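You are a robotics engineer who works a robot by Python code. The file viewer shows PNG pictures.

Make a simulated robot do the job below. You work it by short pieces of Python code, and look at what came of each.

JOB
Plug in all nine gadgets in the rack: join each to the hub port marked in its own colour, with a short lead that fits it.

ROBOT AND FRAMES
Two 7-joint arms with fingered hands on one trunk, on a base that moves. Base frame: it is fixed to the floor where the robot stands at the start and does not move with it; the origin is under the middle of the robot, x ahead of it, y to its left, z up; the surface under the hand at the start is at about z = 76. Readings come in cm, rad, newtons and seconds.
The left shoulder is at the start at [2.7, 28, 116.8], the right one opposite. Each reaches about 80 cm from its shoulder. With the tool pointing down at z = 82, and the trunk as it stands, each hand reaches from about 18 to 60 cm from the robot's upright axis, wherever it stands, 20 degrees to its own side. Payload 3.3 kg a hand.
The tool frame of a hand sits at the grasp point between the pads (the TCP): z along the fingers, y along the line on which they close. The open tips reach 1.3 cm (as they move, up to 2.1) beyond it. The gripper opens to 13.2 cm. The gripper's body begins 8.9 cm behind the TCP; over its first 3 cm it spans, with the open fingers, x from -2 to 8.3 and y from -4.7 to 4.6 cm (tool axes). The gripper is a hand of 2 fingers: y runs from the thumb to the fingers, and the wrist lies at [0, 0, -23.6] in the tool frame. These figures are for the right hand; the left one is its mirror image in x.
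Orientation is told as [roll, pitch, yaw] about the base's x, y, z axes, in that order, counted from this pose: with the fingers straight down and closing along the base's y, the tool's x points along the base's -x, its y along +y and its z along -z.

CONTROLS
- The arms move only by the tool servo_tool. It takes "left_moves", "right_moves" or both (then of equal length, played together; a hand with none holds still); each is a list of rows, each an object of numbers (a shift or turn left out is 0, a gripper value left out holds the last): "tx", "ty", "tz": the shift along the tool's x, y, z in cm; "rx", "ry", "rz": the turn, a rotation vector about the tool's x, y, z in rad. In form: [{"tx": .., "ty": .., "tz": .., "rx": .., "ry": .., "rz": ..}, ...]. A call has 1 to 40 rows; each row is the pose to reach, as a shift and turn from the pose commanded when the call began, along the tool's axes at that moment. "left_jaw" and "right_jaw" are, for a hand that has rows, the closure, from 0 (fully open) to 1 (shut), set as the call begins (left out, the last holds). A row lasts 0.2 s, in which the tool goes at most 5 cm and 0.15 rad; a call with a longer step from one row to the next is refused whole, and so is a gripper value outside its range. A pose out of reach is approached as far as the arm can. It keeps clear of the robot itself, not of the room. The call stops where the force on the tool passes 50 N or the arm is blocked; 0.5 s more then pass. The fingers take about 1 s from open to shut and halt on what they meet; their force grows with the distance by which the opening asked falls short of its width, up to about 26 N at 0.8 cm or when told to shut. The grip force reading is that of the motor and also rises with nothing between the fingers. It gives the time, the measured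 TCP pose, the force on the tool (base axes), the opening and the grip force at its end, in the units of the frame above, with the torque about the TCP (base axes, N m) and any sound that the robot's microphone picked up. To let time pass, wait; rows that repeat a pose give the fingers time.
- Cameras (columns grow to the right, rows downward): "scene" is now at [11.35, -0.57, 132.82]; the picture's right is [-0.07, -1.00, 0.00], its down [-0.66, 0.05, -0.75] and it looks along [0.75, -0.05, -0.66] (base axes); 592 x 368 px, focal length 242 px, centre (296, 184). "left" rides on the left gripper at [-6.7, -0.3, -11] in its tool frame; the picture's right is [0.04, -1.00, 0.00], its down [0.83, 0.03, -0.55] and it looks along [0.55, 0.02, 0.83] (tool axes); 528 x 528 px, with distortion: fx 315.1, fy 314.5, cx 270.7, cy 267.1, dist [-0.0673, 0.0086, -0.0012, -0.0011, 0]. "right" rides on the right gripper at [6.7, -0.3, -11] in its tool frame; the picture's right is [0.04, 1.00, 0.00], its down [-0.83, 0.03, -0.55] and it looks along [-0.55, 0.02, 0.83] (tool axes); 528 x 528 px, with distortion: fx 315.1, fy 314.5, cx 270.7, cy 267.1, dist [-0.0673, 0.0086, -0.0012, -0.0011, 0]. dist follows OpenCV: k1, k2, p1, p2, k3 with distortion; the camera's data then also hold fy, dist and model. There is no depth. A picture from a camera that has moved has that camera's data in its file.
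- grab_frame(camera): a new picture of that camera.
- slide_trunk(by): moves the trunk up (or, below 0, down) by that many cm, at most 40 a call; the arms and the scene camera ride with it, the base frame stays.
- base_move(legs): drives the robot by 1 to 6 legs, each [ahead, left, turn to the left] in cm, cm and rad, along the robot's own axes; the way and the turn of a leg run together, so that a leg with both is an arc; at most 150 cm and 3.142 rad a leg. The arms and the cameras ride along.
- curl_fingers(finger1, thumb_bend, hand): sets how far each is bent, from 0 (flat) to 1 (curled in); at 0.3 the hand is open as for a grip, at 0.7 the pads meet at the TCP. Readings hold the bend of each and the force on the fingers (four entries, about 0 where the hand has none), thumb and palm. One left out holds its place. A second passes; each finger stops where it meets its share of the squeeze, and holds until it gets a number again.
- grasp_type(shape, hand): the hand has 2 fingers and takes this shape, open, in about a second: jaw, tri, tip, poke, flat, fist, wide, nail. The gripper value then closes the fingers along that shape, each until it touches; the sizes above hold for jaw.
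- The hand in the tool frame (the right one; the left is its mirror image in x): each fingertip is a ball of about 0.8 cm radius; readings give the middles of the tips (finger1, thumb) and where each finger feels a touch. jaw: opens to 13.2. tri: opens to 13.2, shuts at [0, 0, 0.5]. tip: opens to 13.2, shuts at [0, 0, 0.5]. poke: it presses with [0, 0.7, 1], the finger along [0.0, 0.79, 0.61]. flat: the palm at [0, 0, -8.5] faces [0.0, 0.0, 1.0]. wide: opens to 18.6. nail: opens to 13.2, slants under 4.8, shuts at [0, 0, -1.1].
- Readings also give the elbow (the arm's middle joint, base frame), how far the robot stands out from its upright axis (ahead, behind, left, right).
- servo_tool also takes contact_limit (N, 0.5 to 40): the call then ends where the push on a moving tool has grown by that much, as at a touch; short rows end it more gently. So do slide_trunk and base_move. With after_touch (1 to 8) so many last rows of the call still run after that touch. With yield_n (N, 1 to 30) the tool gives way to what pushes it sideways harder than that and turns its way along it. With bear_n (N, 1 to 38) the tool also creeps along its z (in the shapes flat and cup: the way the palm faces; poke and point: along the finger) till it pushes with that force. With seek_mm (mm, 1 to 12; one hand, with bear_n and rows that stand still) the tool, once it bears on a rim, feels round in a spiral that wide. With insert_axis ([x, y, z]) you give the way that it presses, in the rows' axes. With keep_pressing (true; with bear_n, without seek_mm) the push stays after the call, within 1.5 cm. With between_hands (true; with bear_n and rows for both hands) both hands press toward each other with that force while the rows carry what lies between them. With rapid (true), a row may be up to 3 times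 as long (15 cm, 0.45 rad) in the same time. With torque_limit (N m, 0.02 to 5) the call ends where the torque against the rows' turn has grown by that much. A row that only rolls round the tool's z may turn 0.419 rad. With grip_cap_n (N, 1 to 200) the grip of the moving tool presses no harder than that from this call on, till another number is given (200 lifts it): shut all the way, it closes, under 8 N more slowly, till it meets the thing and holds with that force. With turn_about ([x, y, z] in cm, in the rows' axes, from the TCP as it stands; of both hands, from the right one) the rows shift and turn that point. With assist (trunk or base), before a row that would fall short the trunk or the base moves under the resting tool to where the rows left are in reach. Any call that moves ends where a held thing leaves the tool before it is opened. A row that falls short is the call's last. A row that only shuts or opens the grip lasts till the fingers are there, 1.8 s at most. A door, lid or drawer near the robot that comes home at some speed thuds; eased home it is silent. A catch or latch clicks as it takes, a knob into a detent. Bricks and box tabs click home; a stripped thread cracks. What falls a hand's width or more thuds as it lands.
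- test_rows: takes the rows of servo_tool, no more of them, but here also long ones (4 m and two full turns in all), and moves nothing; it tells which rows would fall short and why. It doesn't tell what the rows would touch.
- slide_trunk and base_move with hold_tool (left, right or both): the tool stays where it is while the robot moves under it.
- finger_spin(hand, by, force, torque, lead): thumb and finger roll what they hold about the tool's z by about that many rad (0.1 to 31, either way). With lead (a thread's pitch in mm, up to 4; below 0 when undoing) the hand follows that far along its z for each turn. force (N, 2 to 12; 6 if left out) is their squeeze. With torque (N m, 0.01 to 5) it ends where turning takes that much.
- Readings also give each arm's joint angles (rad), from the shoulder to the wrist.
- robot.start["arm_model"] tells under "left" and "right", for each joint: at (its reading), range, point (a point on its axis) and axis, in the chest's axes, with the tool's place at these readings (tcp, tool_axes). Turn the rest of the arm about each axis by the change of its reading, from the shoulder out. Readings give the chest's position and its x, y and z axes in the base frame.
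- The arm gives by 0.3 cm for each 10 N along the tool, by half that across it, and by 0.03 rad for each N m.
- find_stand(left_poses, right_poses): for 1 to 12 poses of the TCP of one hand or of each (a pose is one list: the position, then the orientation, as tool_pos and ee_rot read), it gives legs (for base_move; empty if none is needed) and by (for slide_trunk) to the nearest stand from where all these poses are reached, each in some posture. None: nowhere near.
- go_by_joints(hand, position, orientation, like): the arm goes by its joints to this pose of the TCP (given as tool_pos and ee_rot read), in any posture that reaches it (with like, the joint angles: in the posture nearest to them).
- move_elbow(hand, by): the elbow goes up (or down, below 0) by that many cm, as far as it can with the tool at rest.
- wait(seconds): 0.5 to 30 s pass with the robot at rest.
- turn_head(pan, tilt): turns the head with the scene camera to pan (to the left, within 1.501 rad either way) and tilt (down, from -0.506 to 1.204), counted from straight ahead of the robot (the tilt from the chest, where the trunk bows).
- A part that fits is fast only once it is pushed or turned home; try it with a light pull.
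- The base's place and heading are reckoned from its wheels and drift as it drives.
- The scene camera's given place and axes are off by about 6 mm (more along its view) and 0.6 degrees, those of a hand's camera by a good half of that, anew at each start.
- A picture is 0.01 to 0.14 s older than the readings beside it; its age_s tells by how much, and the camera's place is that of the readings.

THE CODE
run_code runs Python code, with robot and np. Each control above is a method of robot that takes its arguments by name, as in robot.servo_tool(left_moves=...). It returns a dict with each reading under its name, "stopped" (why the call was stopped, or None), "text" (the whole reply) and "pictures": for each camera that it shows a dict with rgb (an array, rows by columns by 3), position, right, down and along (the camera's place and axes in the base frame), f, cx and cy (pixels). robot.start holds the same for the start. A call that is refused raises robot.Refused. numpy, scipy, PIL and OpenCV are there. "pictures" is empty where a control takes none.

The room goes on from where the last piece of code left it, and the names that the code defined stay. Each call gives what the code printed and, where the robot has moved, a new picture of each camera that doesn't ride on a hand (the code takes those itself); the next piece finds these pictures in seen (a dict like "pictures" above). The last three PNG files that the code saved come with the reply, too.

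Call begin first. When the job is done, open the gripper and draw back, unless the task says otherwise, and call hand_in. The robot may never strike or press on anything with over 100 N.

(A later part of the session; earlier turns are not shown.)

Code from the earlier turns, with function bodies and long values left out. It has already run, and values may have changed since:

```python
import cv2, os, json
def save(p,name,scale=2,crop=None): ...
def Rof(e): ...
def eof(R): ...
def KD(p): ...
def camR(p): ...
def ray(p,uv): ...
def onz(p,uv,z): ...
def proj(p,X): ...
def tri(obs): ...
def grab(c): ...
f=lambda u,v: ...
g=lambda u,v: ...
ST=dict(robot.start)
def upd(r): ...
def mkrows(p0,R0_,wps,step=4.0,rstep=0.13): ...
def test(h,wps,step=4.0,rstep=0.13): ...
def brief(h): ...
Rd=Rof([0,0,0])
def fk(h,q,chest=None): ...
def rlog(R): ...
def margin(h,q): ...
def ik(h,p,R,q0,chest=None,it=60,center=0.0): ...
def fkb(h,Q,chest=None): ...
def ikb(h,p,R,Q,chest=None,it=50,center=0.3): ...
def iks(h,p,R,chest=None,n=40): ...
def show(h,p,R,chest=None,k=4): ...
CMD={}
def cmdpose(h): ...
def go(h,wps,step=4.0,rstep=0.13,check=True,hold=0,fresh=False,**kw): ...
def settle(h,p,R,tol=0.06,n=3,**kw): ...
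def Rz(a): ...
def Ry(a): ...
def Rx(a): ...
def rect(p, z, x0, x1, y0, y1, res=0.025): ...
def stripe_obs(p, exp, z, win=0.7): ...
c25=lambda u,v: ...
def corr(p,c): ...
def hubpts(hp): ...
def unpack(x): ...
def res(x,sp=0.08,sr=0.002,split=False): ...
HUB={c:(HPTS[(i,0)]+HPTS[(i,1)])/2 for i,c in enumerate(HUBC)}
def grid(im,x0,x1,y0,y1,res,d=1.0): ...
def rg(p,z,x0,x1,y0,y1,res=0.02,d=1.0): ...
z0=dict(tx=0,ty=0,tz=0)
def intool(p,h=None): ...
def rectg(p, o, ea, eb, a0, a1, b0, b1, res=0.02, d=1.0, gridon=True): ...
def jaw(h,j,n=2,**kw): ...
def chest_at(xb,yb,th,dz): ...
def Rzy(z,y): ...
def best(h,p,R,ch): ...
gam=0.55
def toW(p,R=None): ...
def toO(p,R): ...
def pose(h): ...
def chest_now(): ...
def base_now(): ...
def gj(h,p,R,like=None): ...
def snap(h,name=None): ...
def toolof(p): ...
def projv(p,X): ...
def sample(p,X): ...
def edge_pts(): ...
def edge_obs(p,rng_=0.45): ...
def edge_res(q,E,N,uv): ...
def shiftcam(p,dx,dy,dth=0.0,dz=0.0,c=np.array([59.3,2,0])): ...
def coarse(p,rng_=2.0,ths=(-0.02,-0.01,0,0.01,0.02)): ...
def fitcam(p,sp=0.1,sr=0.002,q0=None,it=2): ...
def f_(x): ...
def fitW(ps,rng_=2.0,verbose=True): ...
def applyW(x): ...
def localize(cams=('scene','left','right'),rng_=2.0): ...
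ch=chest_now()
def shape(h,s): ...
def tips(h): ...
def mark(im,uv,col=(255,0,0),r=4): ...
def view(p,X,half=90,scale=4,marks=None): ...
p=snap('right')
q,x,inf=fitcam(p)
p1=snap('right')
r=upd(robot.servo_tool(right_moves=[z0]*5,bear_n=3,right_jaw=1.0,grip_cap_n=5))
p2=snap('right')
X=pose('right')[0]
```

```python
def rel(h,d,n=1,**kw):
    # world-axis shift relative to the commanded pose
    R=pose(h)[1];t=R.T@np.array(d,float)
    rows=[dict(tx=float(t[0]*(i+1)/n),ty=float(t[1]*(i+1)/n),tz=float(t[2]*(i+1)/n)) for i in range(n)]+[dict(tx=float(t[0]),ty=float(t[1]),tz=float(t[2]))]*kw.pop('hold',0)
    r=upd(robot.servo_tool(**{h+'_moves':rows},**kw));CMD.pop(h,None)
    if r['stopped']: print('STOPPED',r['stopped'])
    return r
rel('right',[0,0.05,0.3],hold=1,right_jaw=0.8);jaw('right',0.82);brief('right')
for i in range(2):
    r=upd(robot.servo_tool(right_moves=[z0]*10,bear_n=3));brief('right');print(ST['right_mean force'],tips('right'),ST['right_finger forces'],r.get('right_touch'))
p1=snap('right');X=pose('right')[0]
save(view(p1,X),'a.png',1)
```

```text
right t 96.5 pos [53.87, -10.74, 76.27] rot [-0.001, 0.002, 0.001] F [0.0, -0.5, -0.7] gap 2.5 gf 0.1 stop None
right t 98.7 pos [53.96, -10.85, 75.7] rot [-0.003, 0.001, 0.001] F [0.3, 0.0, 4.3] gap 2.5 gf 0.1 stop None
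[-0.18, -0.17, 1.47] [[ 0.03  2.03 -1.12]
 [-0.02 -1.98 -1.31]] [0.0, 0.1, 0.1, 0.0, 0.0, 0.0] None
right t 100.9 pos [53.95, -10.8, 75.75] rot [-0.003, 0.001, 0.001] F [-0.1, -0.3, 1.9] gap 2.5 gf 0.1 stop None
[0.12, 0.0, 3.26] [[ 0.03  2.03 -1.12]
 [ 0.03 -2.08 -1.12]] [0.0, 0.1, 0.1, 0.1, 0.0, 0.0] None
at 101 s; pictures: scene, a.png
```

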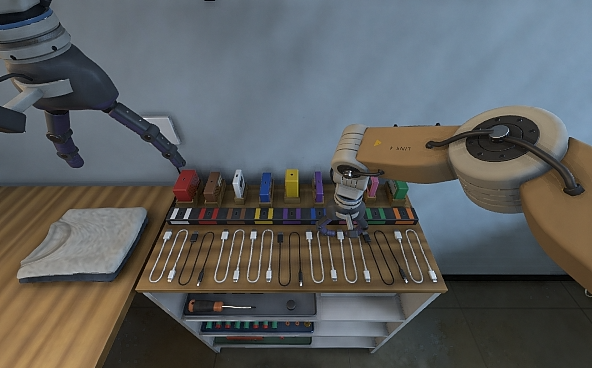

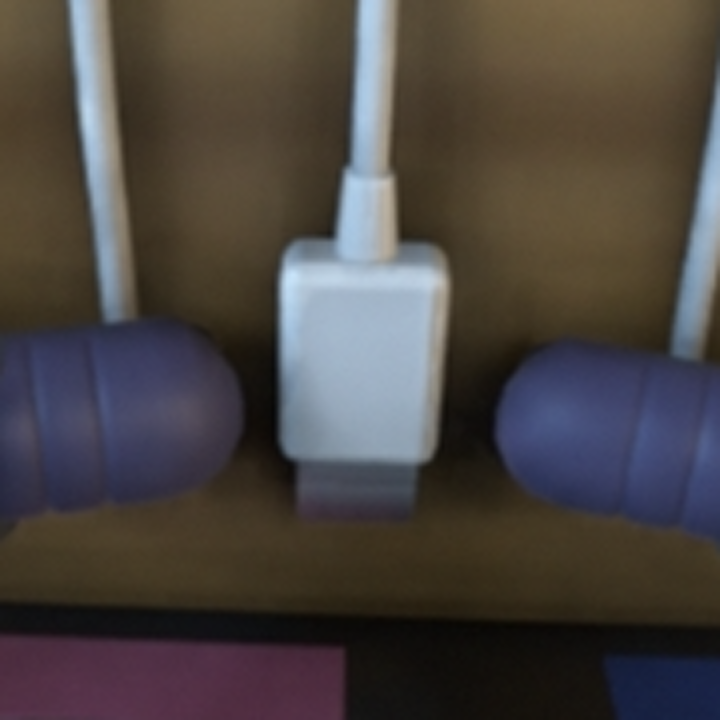

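```python
r=upd(robot.servo_tool(right_moves=[z0]*5,bear_n=3,right_jaw=1.0,grip_cap_n=5));brief('right');print(tips('right'),ST['right_finger forces'],r.get('right_touch'))
p1=snap('right')
r=rel('right',[0,0,4],n=5,hold=2);brief('right');print(tips('right'),ST['right_finger forces'],r.get('right_touch'))
p2=snap('right');X=pose('right')[0]
save(np.hstack([view(p1,toolof(p1)[0]),view(p2,X)]),'a.png',1)
save(view(snap('scene'),X,60,7),'b.png',1)
```

```text
right t 102.9 pos [53.98, -10.83, 75.67] rot [-0.003, 0.001, 0.001] F [1.1, -0.5, 2.2] gap 1.21 gf 5.0 stop None
[[ 0.03  1.21 -1.12]
 [-0.05 -1.49 -1.21]] [4.5, 0.1, 0.0, 0.0, 4.4, 0.0] [[-0.01, 0.64, -1.07], [-0.04, -0.91, -1.01]]
right t 104.5 pos [53.99, -10.85, 79.54] rot [-0.001, 0.001, 0.001] F [0.1, 0.2, -0.1] gap 1.15 gf 5.0 stop None
[[ 0.03  1.21 -1.12]
 [-0.05 -1.49 -1.21]] [4.0, 0.0, 0.0, 0.0, 3.8, 0.0] [[0.01, 0.6, -0.94], [-0.02, -0.9, -1.07]]
at 105 s; pictures: scene, a.png, b.png
```

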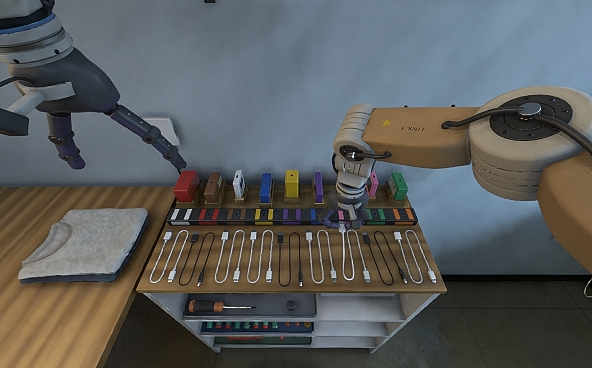

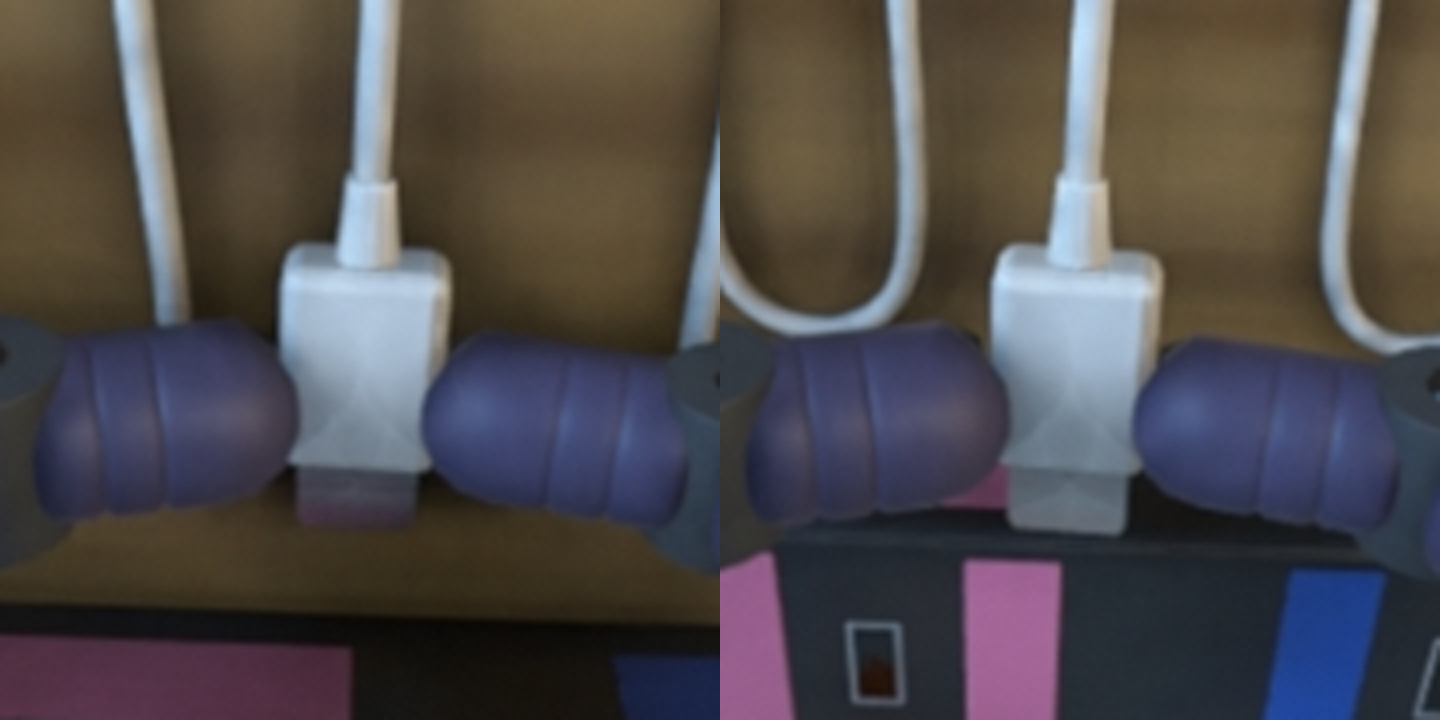

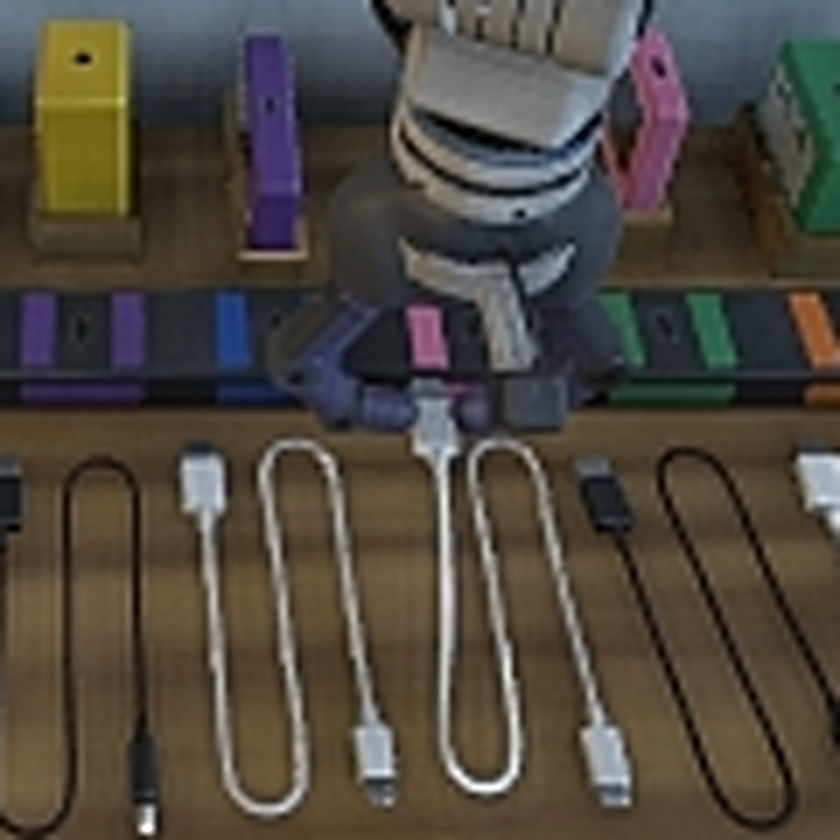

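```python
shape('left','tip');jaw('left',0.8)
aq=-0.85
RQ=Rzy([np.cos(aq),np.sin(aq),0],[0,0,-1])
o=iks('left',[42,12,100],RQ);print(o[:3])
gj('left',[42,12,100],RQ,like=o[0][1]);brief('left');print(ST['left_joint angles'])
RP=Rz(aq+gam)@Rd
go('right',[([52.5,-10.8,84],Rd),([52,-10.5,87.5],RP)],step=1.5,rstep=0.08,hold=2,fresh=True);brief('right');print(tips('right'),ST['right_finger forces'],ST.get('right_touch'))
pP,RPm=pose('right')
Gp=pP+RPm@np.array([0.75,-0.14,-0.68])
go('left',[(Gp-RQ[:,2]*12+[0,0,3],RQ),(Gp-RQ[:,2]*6.5,RQ)],hold=2);print(settle('left',Gp-RQ[:,2]*6.5,RQ,tol=0.12));brief('left')
pl=snap('left');pr=snap('right')
save(np.hstack([pl['rgb'],pr['rgb']]),'a.png',1.5)
save(view(snap('scene'),Gp,70,6),'b.png',1)
```

```text
[(np.float64(0.04713940677493511), array([ 0.007,  1.026, -0.714,  2.466,  0.151, -0.174, -2.479]), array([ 11.361,  52.148, 100.401])), (np.float64(0.04634122362321236), array([-0.247,  0.656, -0.153,  2.467, -0.398, -0.171, -2.45 ]), array([ 5.897, 45.618, 93.927])), (np.float64(0.04557989129699047), array([ 0.463,  1.156, -1.339,  2.468,  0.482, -0.17 , -2.496]), array([ 16.19 ,  53.741, 104.423]))]
left t 112.7 pos [41.99, 11.97, 100.04] rot [-1.567, 0.0, 0.722] F [0.3, 1.0, 0.2] gap 2.42 gf 0.0 stop None
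[0.009, 1.042, -0.712, 2.491, 0.155, -0.192, -2.475]
right t 115.0 pos [52.07, -10.45, 87.67] rot [-0.005, 0.002, -0.303] F [-0.5, 0.9, 0.0] gap 1.14 gf 5.2 stop None
[[ 0.03  1.21 -1.12]
 [-0.05 -1.49 -1.21]] [3.9, 0.0, 0.0, 0.1, 3.9, 0.0] [[0.04, 0.57, -1.02], [-0.05, -0.94, -1.03]]
[ 0.165  0.096 -0.048]
left t 119.7 pos [46.86, -5.57, 88.4] rot [-1.57, 0.003, 0.722] F [0.0, 0.5, 0.8] gap 2.42 gf 0.2 stop None
at 120 s; pictures: scene, a.png, b.png
```

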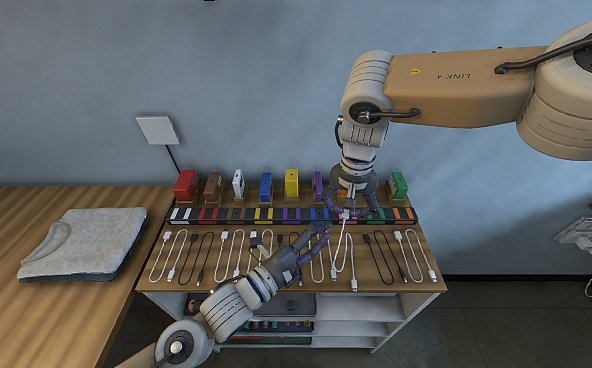

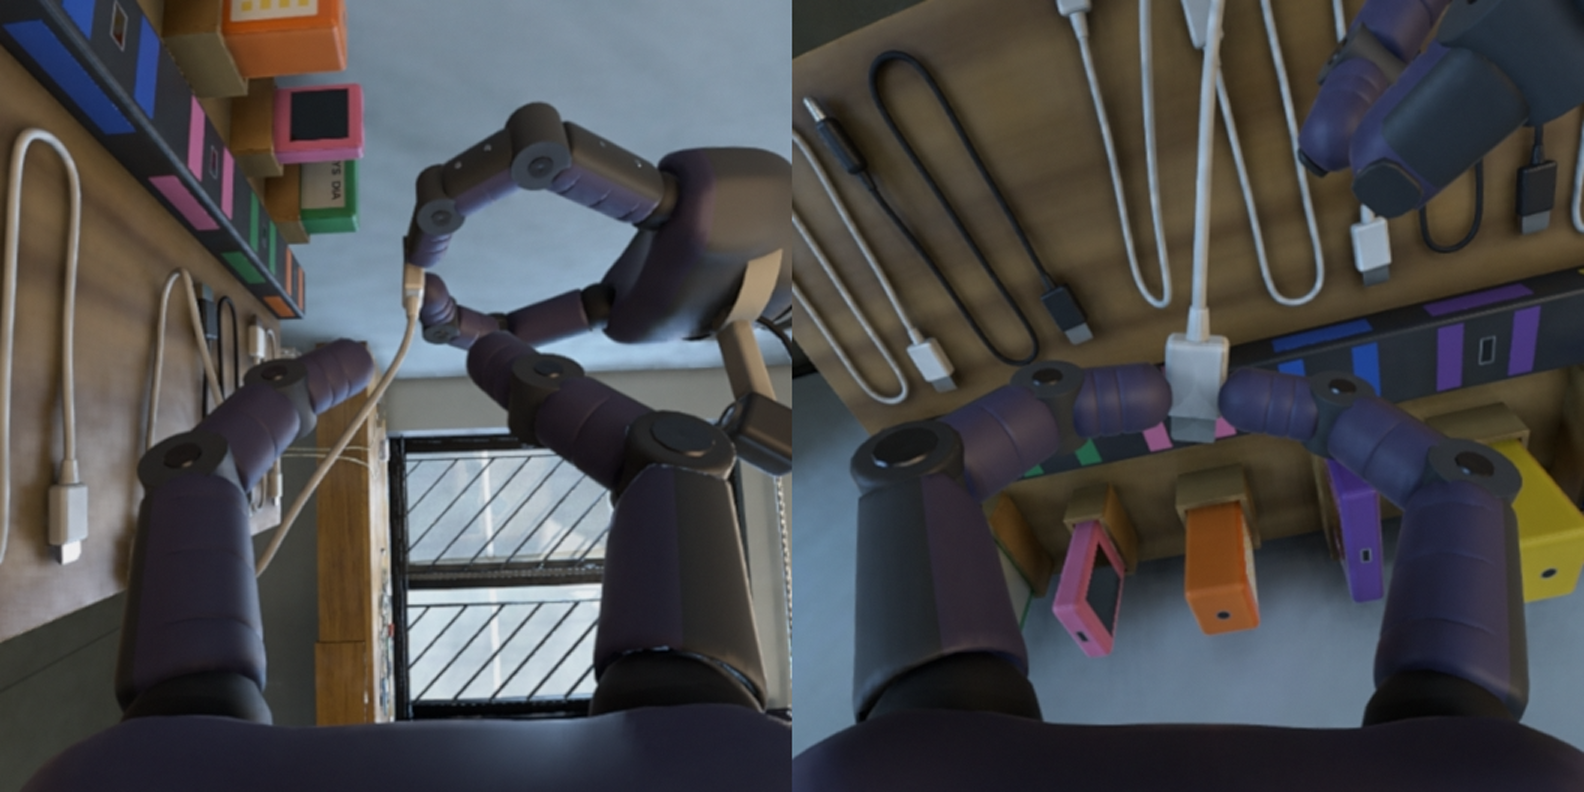

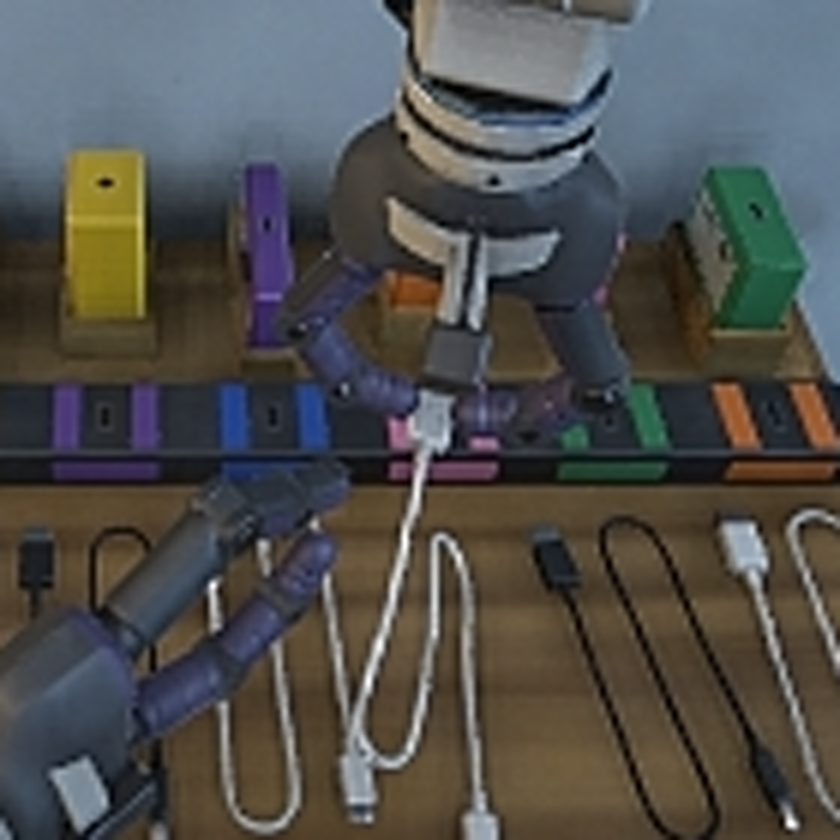

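```python
# plug frame: origin = centre of body front face; columns a (to tip), w, t
DIM={'A':dict(L=2.12,W=1.55,T=0.78,l=1.0,w=1.2,t=0.45),'Ab':dict(L=2.08,W=1.45,T=0.78,l=1.0,w=1.2,t=0.45),'C':dict(L=1.95,W=1.28,T=0.65,l=0.68,w=0.85,t=0.26),'B':dict(L=2.2,W=0.85,T=0.85,l=0.98,w=0.55,t=0.55)}
def boxlines(a0,a1,w,t):
    c=np.array([[a,sw*w/2,st*t/2] for a in(a0,a1) for sw,st in((-1,-1),(1,-1),(1,1),(-1,1))])
    return [(c[i],c[j]) for i,j in[(0,1),(1,2),(2,3),(3,0),(4,5),(5,6),(6,7),(7,4),(0,4),(1,5),(2,6),(3,7)]]
def view(p,X,half=90,scale=4,marks=None,plug=None):
    u=projv(p,np.array(X,float));H,W_=p['rgb'].shape[:2]
    x0=int(np.clip(u[0]-half,0,W_-2*half));y0=int(np.clip(u[1]-half,0,H-2*half))
    im=cv2.resize(p['rgb'][y0:y0+2*half,x0:x0+2*half],None,fx=scale,fy=scale,interpolation=cv2.INTER_CUBIC)
    tf=lambda m:(projv(p,np.atleast_2d(np.array(m,float)))-[x0,y0]+.5)*scale-.5
    if marks is not None:
        for m,col in marks: mark(im,tf(m),col)
    if plug is not None:
        o,Rp,kind=plug;d=DIM[kind]
        for ls,col in((boxlines(-d['L'],0,d['W'],d['T']),(0,255,0)),(boxlines(0,d['l'],d['w'],d['t']),(255,60,60))):
            for a,b in ls:
                uv=tf([o+Rp@a,o+Rp@b]);cv2.line(im,tuple(np.round(uv[0]*16).astype(int)),tuple(np.round(uv[1]*16).astype(int)),col,1,cv2.LINE_AA,4)
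    return im
PinP=(np.array([-0.68,-0.14,-0.68]),np.array([[-1,0,0],[0,1,0],[0,0,-1.]]))
def plugW(p,pin,kind):
    t,R=toolof(p);return t+R@pin[0],R@pin[1],kind
go('left',(Gp-RQ[:,2]*2.5,RQ),step=1.5,hold=2,contact_limit=4);brief('left')
pl=snap('left');pr=snap('right');pw=plugW(pr,PinP,'A')
tl,Rl=toolof(pl);gl=tl+Rl@np.array([0,-0.05,2.5])
print('grip pt rel. plug',pw[1].T@(gl-pw[0]))
save(np.hstack([view(pl,Gp,70,5,[(gl,(255,255,0))],pw),view(pr,Gp,70,5,[(gl,(255,255,0))],pw)]),'a.png',1)
```

```text
left t 121.8 pos [49.54, -8.52, 88.19] rot [-1.57, 0.003, 0.722] F [-0.4, -0.4, -0.4] gap 2.42 gf 0.0 stop None
grip pt rel. plug [-1.595  0.14  -0.034]
at 122 s; pictures: scene, a.png
```

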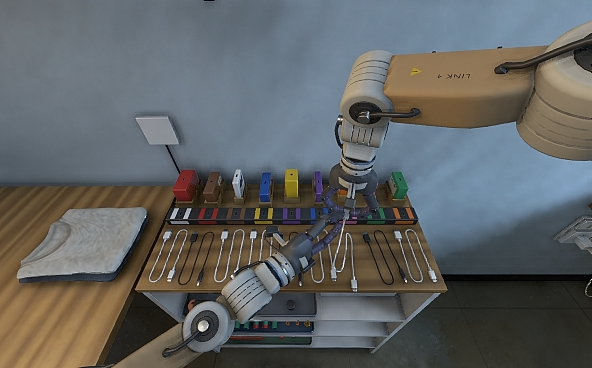

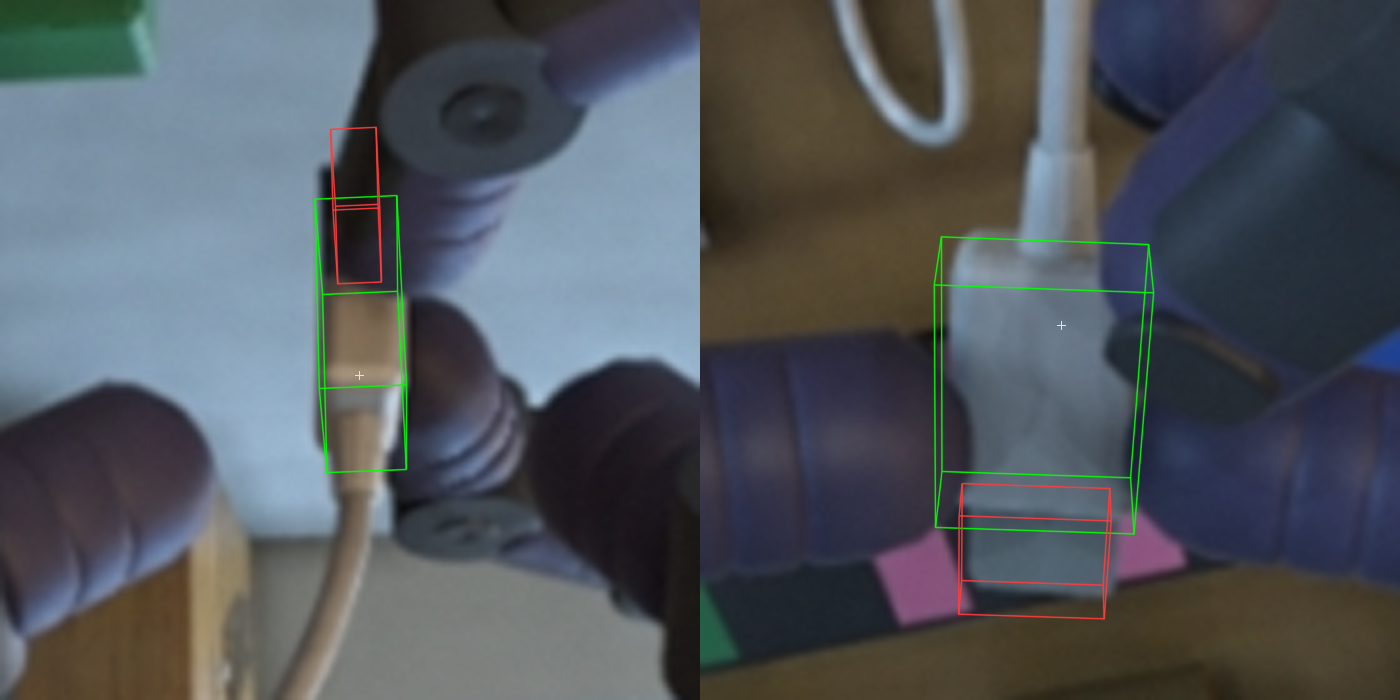

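```python
PinP=(np.array([-0.56,-0.04,-0.70]),PinP[1])
go('left',(Gp-RQ[:,2]*0.4,RQ),step=1.0,hold=1,contact_limit=4);brief('left')
pl=snap('left');pr=snap('right');pw=plugW(pr,PinP,'A')
tl,Rl=toolof(pl);gl=tl+Rl@np.array([0,-0.05,0.5]);print('grip pt rel. plug',pw[1].T@(gl-pw[0]))
r=jaw('left',1.0,n=5,grip_cap_n=6);brief('left');brief('right')
for h in('left','right'):print(tips(h),ST[h+'_finger forces'],r.get(h+'_touch'),ST[h+'_mean force'])
pl=snap('left');pr=snap('right');pw=plugW(pr,PinP,'A')
save(np.hstack([view(pl,Gp,70,5,None,pw),view(pr,Gp,70,5,None,pw)]),'a.png',1)
```

```text
left t 123.1 pos [51.03, -10.13, 88.35] rot [-1.572, 0.003, 0.722] F [-0.3, 0.2, -0.3] gap 2.42 gf 0.0 stop None
grip pt rel. plug [-1.34  -0.098 -0.086]
left t 125.0 pos [51.03, -10.13, 88.34] rot [-1.57, 0.003, 0.722] F [0.7, -0.1, -0.3] gap 0.27 gf 6.2 stop None
right t 125.0 pos [52.04, -10.59, 87.45] rot [-0.004, 0.001, -0.302] F [0.0, -0.1, 0.4] gap 1.14 gf 5.4 stop None
[[ 0.05  1.03  0.62]
 [ 0.01 -0.97  0.52]] [5.9, 0.1, 0.0, 0.0, 5.5, 0.1] [[-0.06, 0.5, 0.62], [0.01, -0.39, 0.49]] [0.09, -0.09, 0.2]
[[ 0.03  1.21 -1.12]
 [-0.05 -1.49 -1.21]] [4.3, 0.0, 0.0, 0.1, 4.3, 0.1] [[0.0, 0.65, -1.01], [-0.04, -0.95, -0.94]] [0.13, 0.18, 0.07]
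at 125 s; pictures: scene, a.png
```

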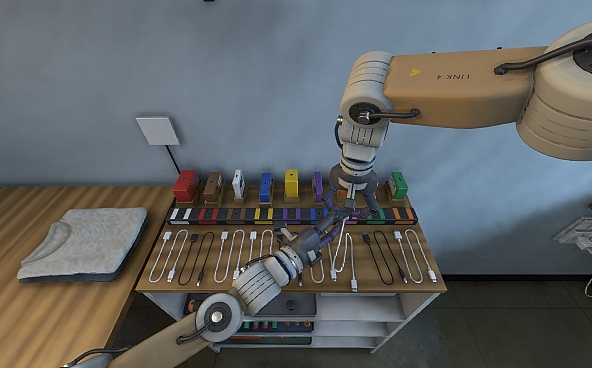

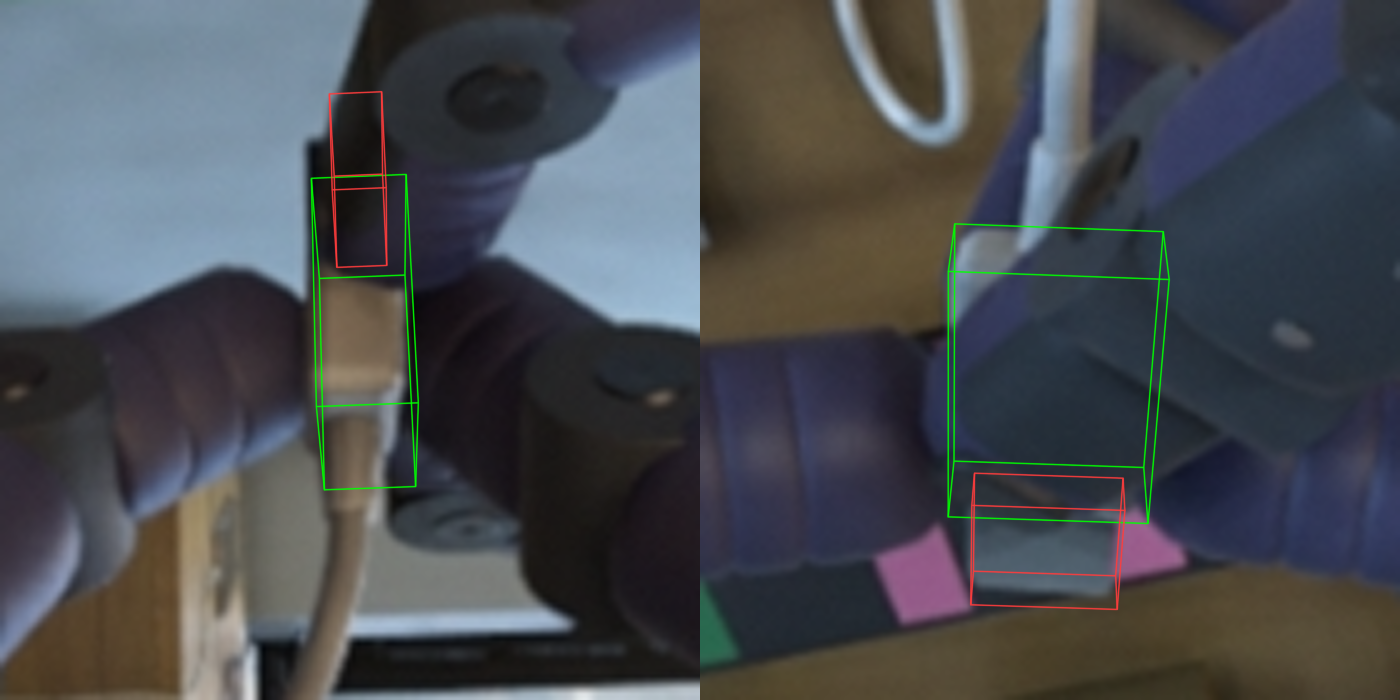

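```python
r=jaw('left',1.0,n=3,grip_cap_n=12)
jaw('right',0.75,n=3)
r=jaw('left',1.0,n=4,grip_cap_n=200);brief('left');print(tips('left'),ST['left_finger forces'],r.get('left_touch'))
av=pw[1][:,0]
pP,RPm=pose('right')
go('right',[(pP+av*3.5,RPm),(pP+av*6.5+[0,0,2.5],RPm)],step=2,hold=2,fresh=True);brief('right')
pl=snap('left');pr=snap('right')
tl,Rl=toolof(pl)
PinQ=(Rl.T@(pw[0]-tl),Rl.T@pw[1]);print(PinQ)
save(np.hstack([view(pl,Gp,70,5,None,pw),view(pr,Gp,70,5,None,pw)]),'a.png',1)
save(rectg(pr,tl+Rl@np.array([0,-0.25,0]),Rl[:,0],Rl[:,2],-4,3,-3,4,0.01,0.5),'b.png',1)
```

```text
left t 129.0 pos [51.02, -10.11, 88.35] rot [-1.57, 0.003, 0.722] F [0.4, 0.4, 0.0] gap 0.28 gf 26.1 stop None
[[ 0.    0.97  0.48]
 [ 0.   -0.81  0.37]] [24.1, 0.0, 0.1, 0.0, 24.0, 0.0] [[0.01, 0.5, 0.51], [0.0, -0.3, 0.35]]
right t 131.1 pos [58.34, -12.55, 90.07] rot [-0.004, 0.003, -0.3] F [0.3, 0.2, 0.7] gap 3.37 gf 0.0 stop None
(array([-0.78 , -0.162,  1.608]), array([[-0.522, -0.853,  0.001],
       [-0.003,  0.001, -1.   ],
       [ 0.853, -0.522, -0.003]]))
at 131 s; pictures: scene, a.png, b.png
```

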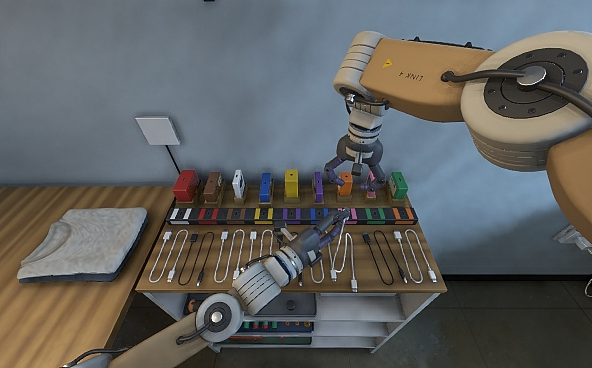

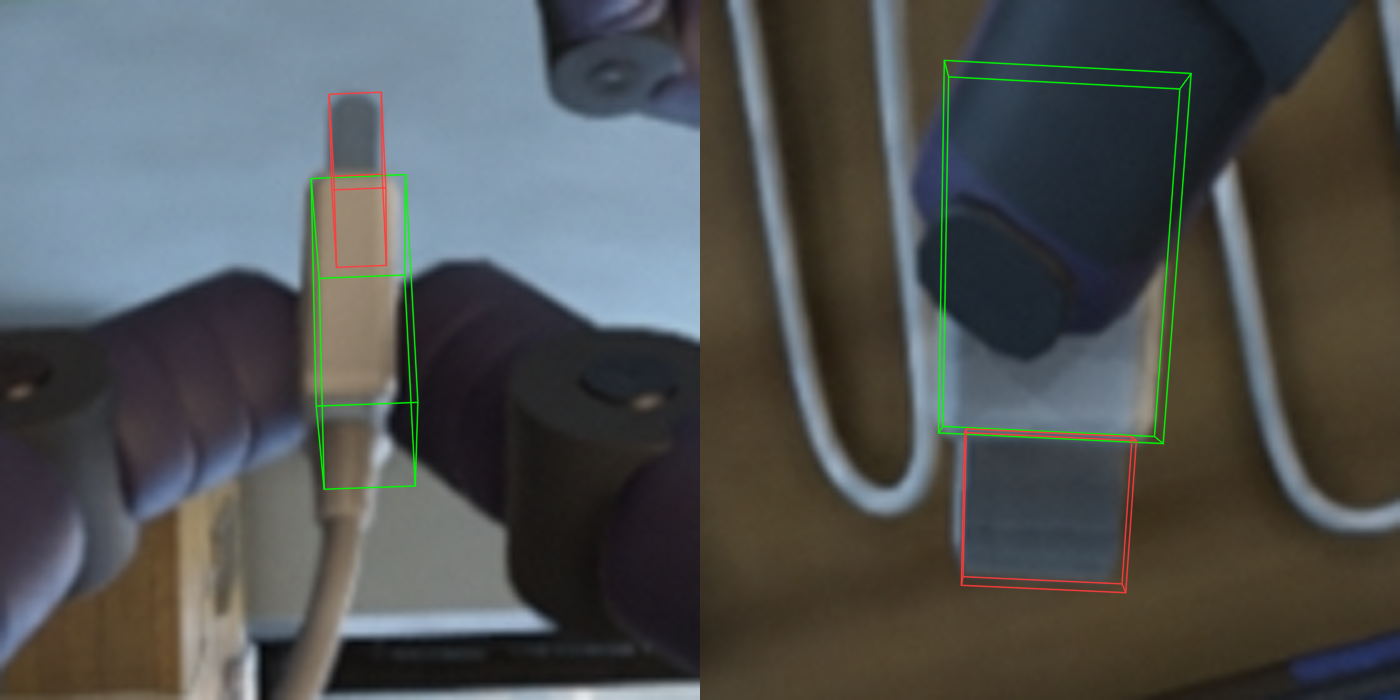

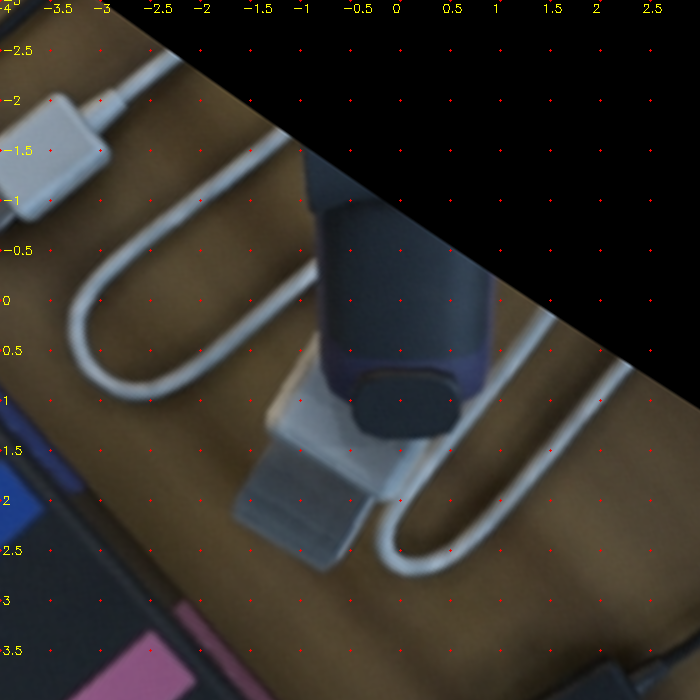

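```python
def mkPin(o,gx,ay,roll=0.0,h='left'):
    s=-1 if h=='left' else 1
    a=np.array([s*np.sin(gx),ay,np.cos(gx)]);a/=np.linalg.norm(a)
    t=np.array([0,1.,0]);t-=a*(t@a);t/=np.linalg.norm(t)
    R=np.array([a,np.cross(t,a),t]).T@Rx(roll)
    return np.array(o,float),R
PinQ=mkPin([-0.73,-0.12,1.62],0.55,-0.05)
def drive(x,y,th,hold=None,loc=True):
    b=base_now();d=Rz(b[2]).T@np.array([x-b[0],y-b[1],0]);legs=[]
    if np.linalg.norm(d)>0.3: legs.append([float(d[0]),float(d[1]),0.0])
    if abs(th-b[2])>0.01: legs.append([0.,0.,float(th-b[2])])
    if not legs: return
    kw=dict(hold_tool=hold) if hold else {}
    r=upd(robot.base_move(legs=legs,**kw));CMD.clear()
    if r['stopped']: print('STOPPED',r['stopped'])
    if loc: upd(robot.wait(seconds=0.5));localize()
    print('base',base_now());return r
go('right',[([54,-14,96],Rd),([46,-22,100],Rd)],hold=1)
r=drive(7,-22,0,hold='left');brief('left');print(ST['left_joint angles'])
def insR(pin,sgn):
    # tool orientation so that plug axis points down and t along sgn*y
    a=np.array([0,0,-1.]);t=np.array([0,sgn,0.]);return np.array([a,np.cross(t,a),t]).T@pin[1].T
RI=insR(PinQ,-1);print(eof(RI))
print(test('left',[([55,-13,88],RI),([58.5,-13.3,83],RI)]))
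```

```text
W corr [-0.005 -0.425  0.002] [('scene', 206), ('left', 65), ('right', 61)]
base [  6.689 -22.123   0.007]
left t 139.4 pos [50.84, -9.41, 88.29] rot [-1.57, 0.004, 0.722] F [-0.8, 0.9, 0.5] gap 0.28 gf 25.9 stop None
[0.192, 0.768, -0.81, 1.855, 0.051, 0.18, -2.501]
[ 0.059  0.549 -3.111]
left hand would fall short: row 13, 14, 15, 16, 17, 18, 19, 20 (row 13: the arm would meet the robot's body; short by 0.3 cm and 0.122 rad; another posture of the arm reaches the last pose; with assist the robot looks for a place from which the rows are in reach)
left fingertips at the last pose, as now bent (base frame): [[58.7, -14.0, 82.6], [58.7, -12.3, 82.6]]
at 139 s; pictures: scene
```

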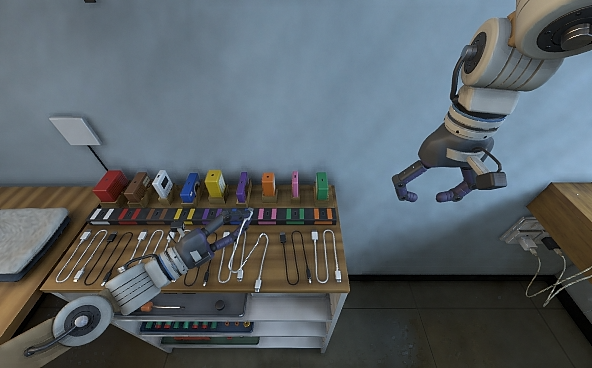

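```python
print(ST['left_elbow'])
r=upd(robot.move_elbow(hand='left',by=14));CMD.clear();brief('left');print(ST['left_joint angles'],ST['left_elbow'])
print(test('left',[([55,-13,88],RI),([58.5,-13.3,83],RI),([58.5,-13.3,79.5],RI)]))
```

```text
[15.04, 25.23, 95.38]
left t 141.6 pos [50.86, -9.4, 88.31] rot [-1.571, 0.004, 0.723] F [-0.7, 0.0, -0.9] gap 0.27 gf 25.9 stop None
[1.22, 0.675, -2.529, 1.758, 1.216, -0.072, -2.042] [30.65, 23.25, 105.89]
left hand would fall short: row 13, 14, 15, 16, 17, 18, 19, 20, 21 (row 13: the arm would meet the robot's body; short by 0.2 cm and 0.07 rad; another posture of the arm reaches the last pose; with assist the robot looks for a place from which the rows are in reach)
left fingertips at the last pose, as now bent (base frame): [[58.7, -14.0, 79.0], [58.7, -12.3, 79.0]]
at 142 s; pictures: scene
```

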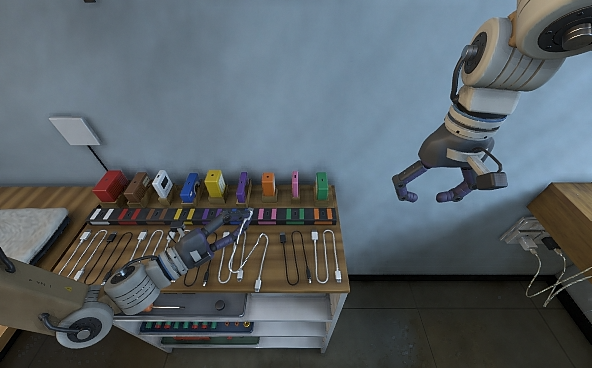

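```python
def t1(h,wps,**k):
    try: return test(h,wps,**k).split('\n')[0][:200]
    except Exception as e: return str(e)[:100]
p0,Rq=pose('left')
def zdir(yaw,pit): return np.array([np.cos(yaw)*np.cos(pit),np.sin(yaw)*np.cos(pit),-np.sin(pit)])
def Rroll(yaw,pit,roll): # roll=0: y = -z (down-ish); roll=pi/2: insertion-like
    return Rzy(zdir(yaw,pit),[0,0,-1])@Rz(roll)
print(rlog(Rroll(0,np.pi/2-0.55,np.pi/2).T@RI),rlog(Rroll(0,np.pi/2-0.55,-np.pi/2).T@RI))
end=[([59,-13.3,84],RI),([58.5,-13.3,79.5],RI)]
for nm,w in [('far',[([59,-10,90],Rq)]),('pitch',[([54,-10,88],Rroll(-0.85,1.0,0))]),('pitch2',[([56,-10,88],Rroll(-1.2,1.0,0))]),('pitch+roll',[([56,-10,88],Rroll(-1.0,1.0,0.8))]),('roll',[([56,-10,88],Rroll(-0.85,0.3,1.57))]),('down',[([56,-10,88],Rroll(-1.2,1.3,0))]),('left',[([56,-3,88],Rroll(-0.5,0.9,0.8)),([59,-3,88],RI)])]:
    print(nm,t1('left',w+end))
```

```text
[ 0.    -0.066  3.115] [-0.043 -0.    -0.026]
far every row is in reach
pitch every row is in reach
pitch2 every row is in reach
pitch+roll left hand would fall short: row 22, 23, 24, 25, 26, 27, 28, 29, 30, 31, 32, 33, 34, 35, 37 (row 22: joint 3, 7 at its end (1 is at the shoulder); short by 0.3 cm and 0.122 rad; another posture of the 
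roll left hand would fall short: row 11, 12, 13, 14, 15, 16, 17, 18, 19, 20, 21, 22, 23, 24, 25, 26 (row 11: joint 3, 7 at its end (1 is at the shoulder); short by 0.3 cm and 0.105 rad; another posture of 
down every row is in reach
left every row is in reach
at 142 s; pictures: scene
```

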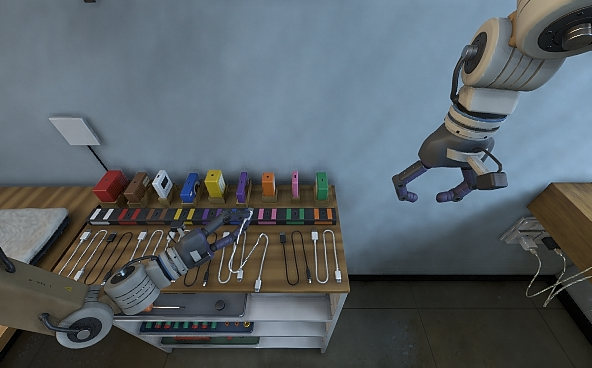

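```python
def tipT(pin,kind): return pin[0]+pin[1][:,0]*DIM[kind]['l']
def hoverpos(port,hh,R,pin,kind): return np.array(port)+[0,0,hh]-R@tipT(pin,kind)
port=HUB['pink']
go('left',[([54,-10,88],Rroll(-0.85,1.0,0)),(hoverpos(port,4,RI,PinQ,'A'),RI)],rstep=0.1,hold=1,fresh=True);brief('left')
T=hoverpos(port,1.5,RI,PinQ,'A')
go('left',(T,RI),step=1.5,hold=1,contact_limit=4);print(settle('left',T,RI,tol=0.15,n=1));brief('left');print(ST['left_joint angles'],ST['left_elbow'])
pl=snap('left');q,x,inf=fitcam(pl);print(x,inf);q=q or pl
pw=plugW(q,PinQ,'A');print('tip-port',pw[0]+pw[1][:,0]*DIM['A']['l']-port,pw[1])
save(pl,'a.png',1.5)
save(np.hstack([view(q,port+[0,0,1.5],70,5,[(port,(255,255,0))],pw),view(snap('scene'),port,50,7)]),'b.png',1)
```

```text
left t 149.0 pos [59.09, -13.28, 85.04] rot [0.057, 0.548, -3.111] F [0.3, 0.1, -0.6] gap 0.33 gf 25.8 stop None
[ 0.067 -0.029 -0.02 ]
left t 151.8 pos [59.03, -12.93, 82.74] rot [0.057, 0.553, -3.116] F [0.2, -0.1, -0.3] gap 0.33 gf 26.5 stop None
[1.508, 0.141, -1.74, 1.438, -1.154, -0.586, 1.234] [38.63, 7.83, 113.83]
[-0.118 -0.186 -0.098 -0.001 -0.002  0.001] (85, 0.18577075280558653)
tip-port [-0.102 -0.171  1.541] [[ 0.001  1.    -0.004]
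 [ 0.002 -0.004 -1.   ]
 [-1.     0.001 -0.002]]
at 152 s; pictures: scene, a.png, b.png
```

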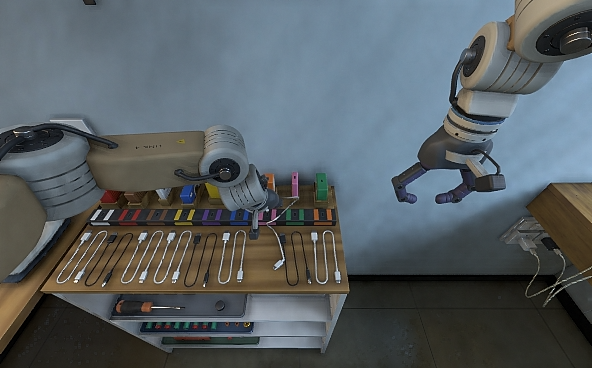

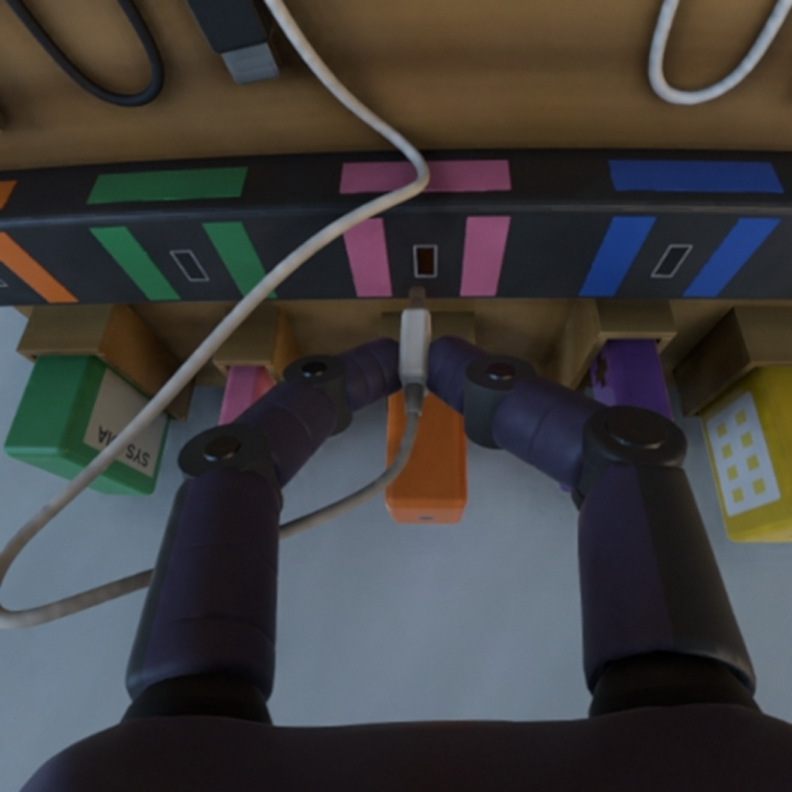

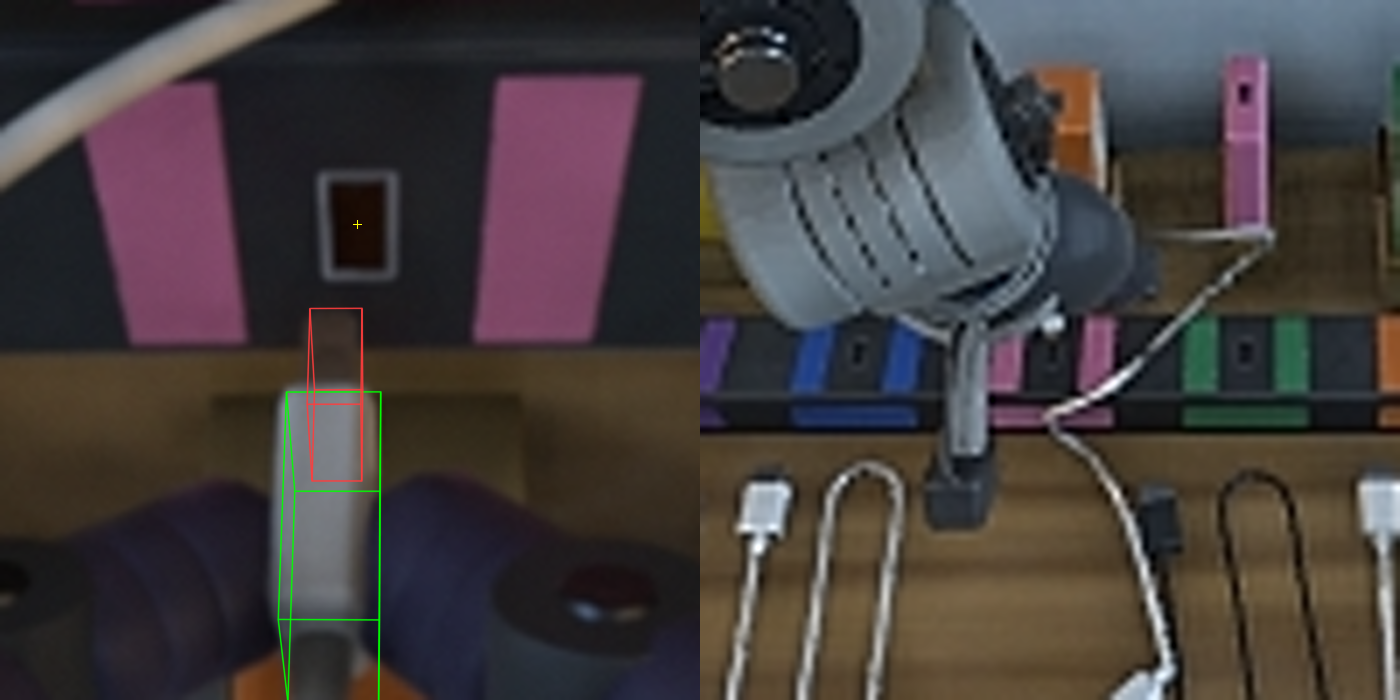

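```python
PinQ=mkPin([-0.73,-0.08,1.64],0.55,-0.05)
rel('left',[0.1,0.21,-1.2],n=2,hold=2,contact_limit=3);brief('left')
def look(h,port,pin,kind,half=60,scale=5):
    pl=snap(h);q,x,inf=fitcam(pl);q=q or pl
    pw=plugW(q,pin,kind);d=pw[0]+pw[1][:,0]*DIM[kind]['l']-port;print('tip-port',d,'axis',pw[1][:,0],'fit',inf)
    return d,view(q,port+[0,0,1.0],half,scale,[(port,(255,255,0))],pw),q
d,im,q=look('left',port,PinQ,'A');save(im,'a.png',1)
```

```text
left t 152.8 pos [59.24, -12.79, 81.53] rot [0.057, 0.553, -3.115] F [-0.5, 0.3, 1.0] gap 0.33 gf 26.3 stop None
tip-port [0.019 0.01  0.276] axis [ 0.003  0.001 -1.   ] fit (82, 0.1421092773330749)
at 153 s; pictures: scene, a.png
```

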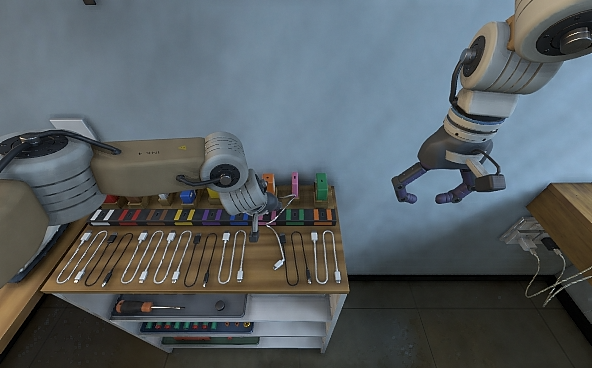

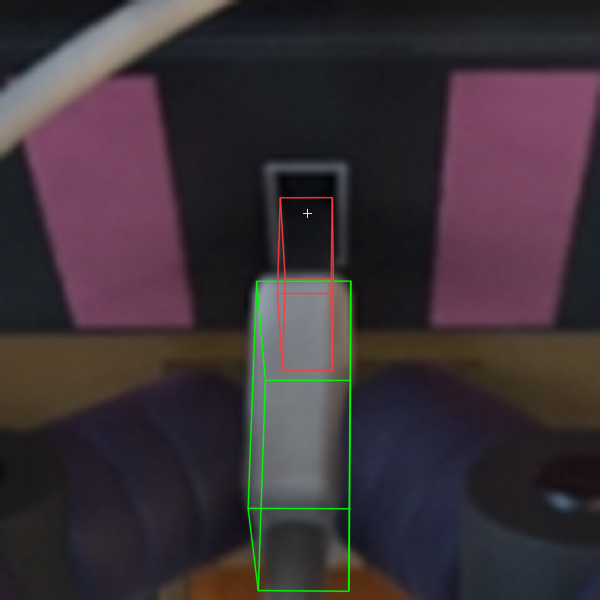

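```python
r=rel('left',[0,0,-1.4],n=10,hold=1,contact_limit=5);brief('left');print(r['text'][:300]);print([k for k in r if 'sound' in k or 'hear' in k])
d,im,q=look('left',port,PinQ,'A');save(im,'a.png',1)
```

```text
STOPPED stopped in row 4 (left hand): the force on the tool changed by as much as was asked; the commanded pose now lies on the row's line, as far along as the tool got
left t 154.2 pos [59.27, -12.74, 81.36] rot [0.057, 0.55, -3.113] F [-0.5, -0.2, 1.6] gap 0.37 gf 25.5 stop stopped in row 4 (left hand): the force on the tool changed by as much as was asked; the commanded pose now lies on the row's line, as far along as the tool got
clock: 154.2
left_tool_pos: [59.27, -12.74, 81.36]
left_ee_rot: [0.057, 0.55, -3.113]
left_wrist_force: [-0.5, -0.2, 1.6]
left_moment: [-0.04, 0.0, 0.01]
left_finger_gap: 0.37
left_gripper_force: 25.5
left_shape: tip
left_bend: [0.69, 0.69]
left_finger forces: [27.1, 0.0, 0.0, 0.0, 26.7, 0.1]
left_f
[]
tip-port [0.054 0.044 0.161] axis [ 0.003  0.001 -1.   ] fit (81, 0.15741396182374956)
at 154 s; pictures: scene, a.png
```

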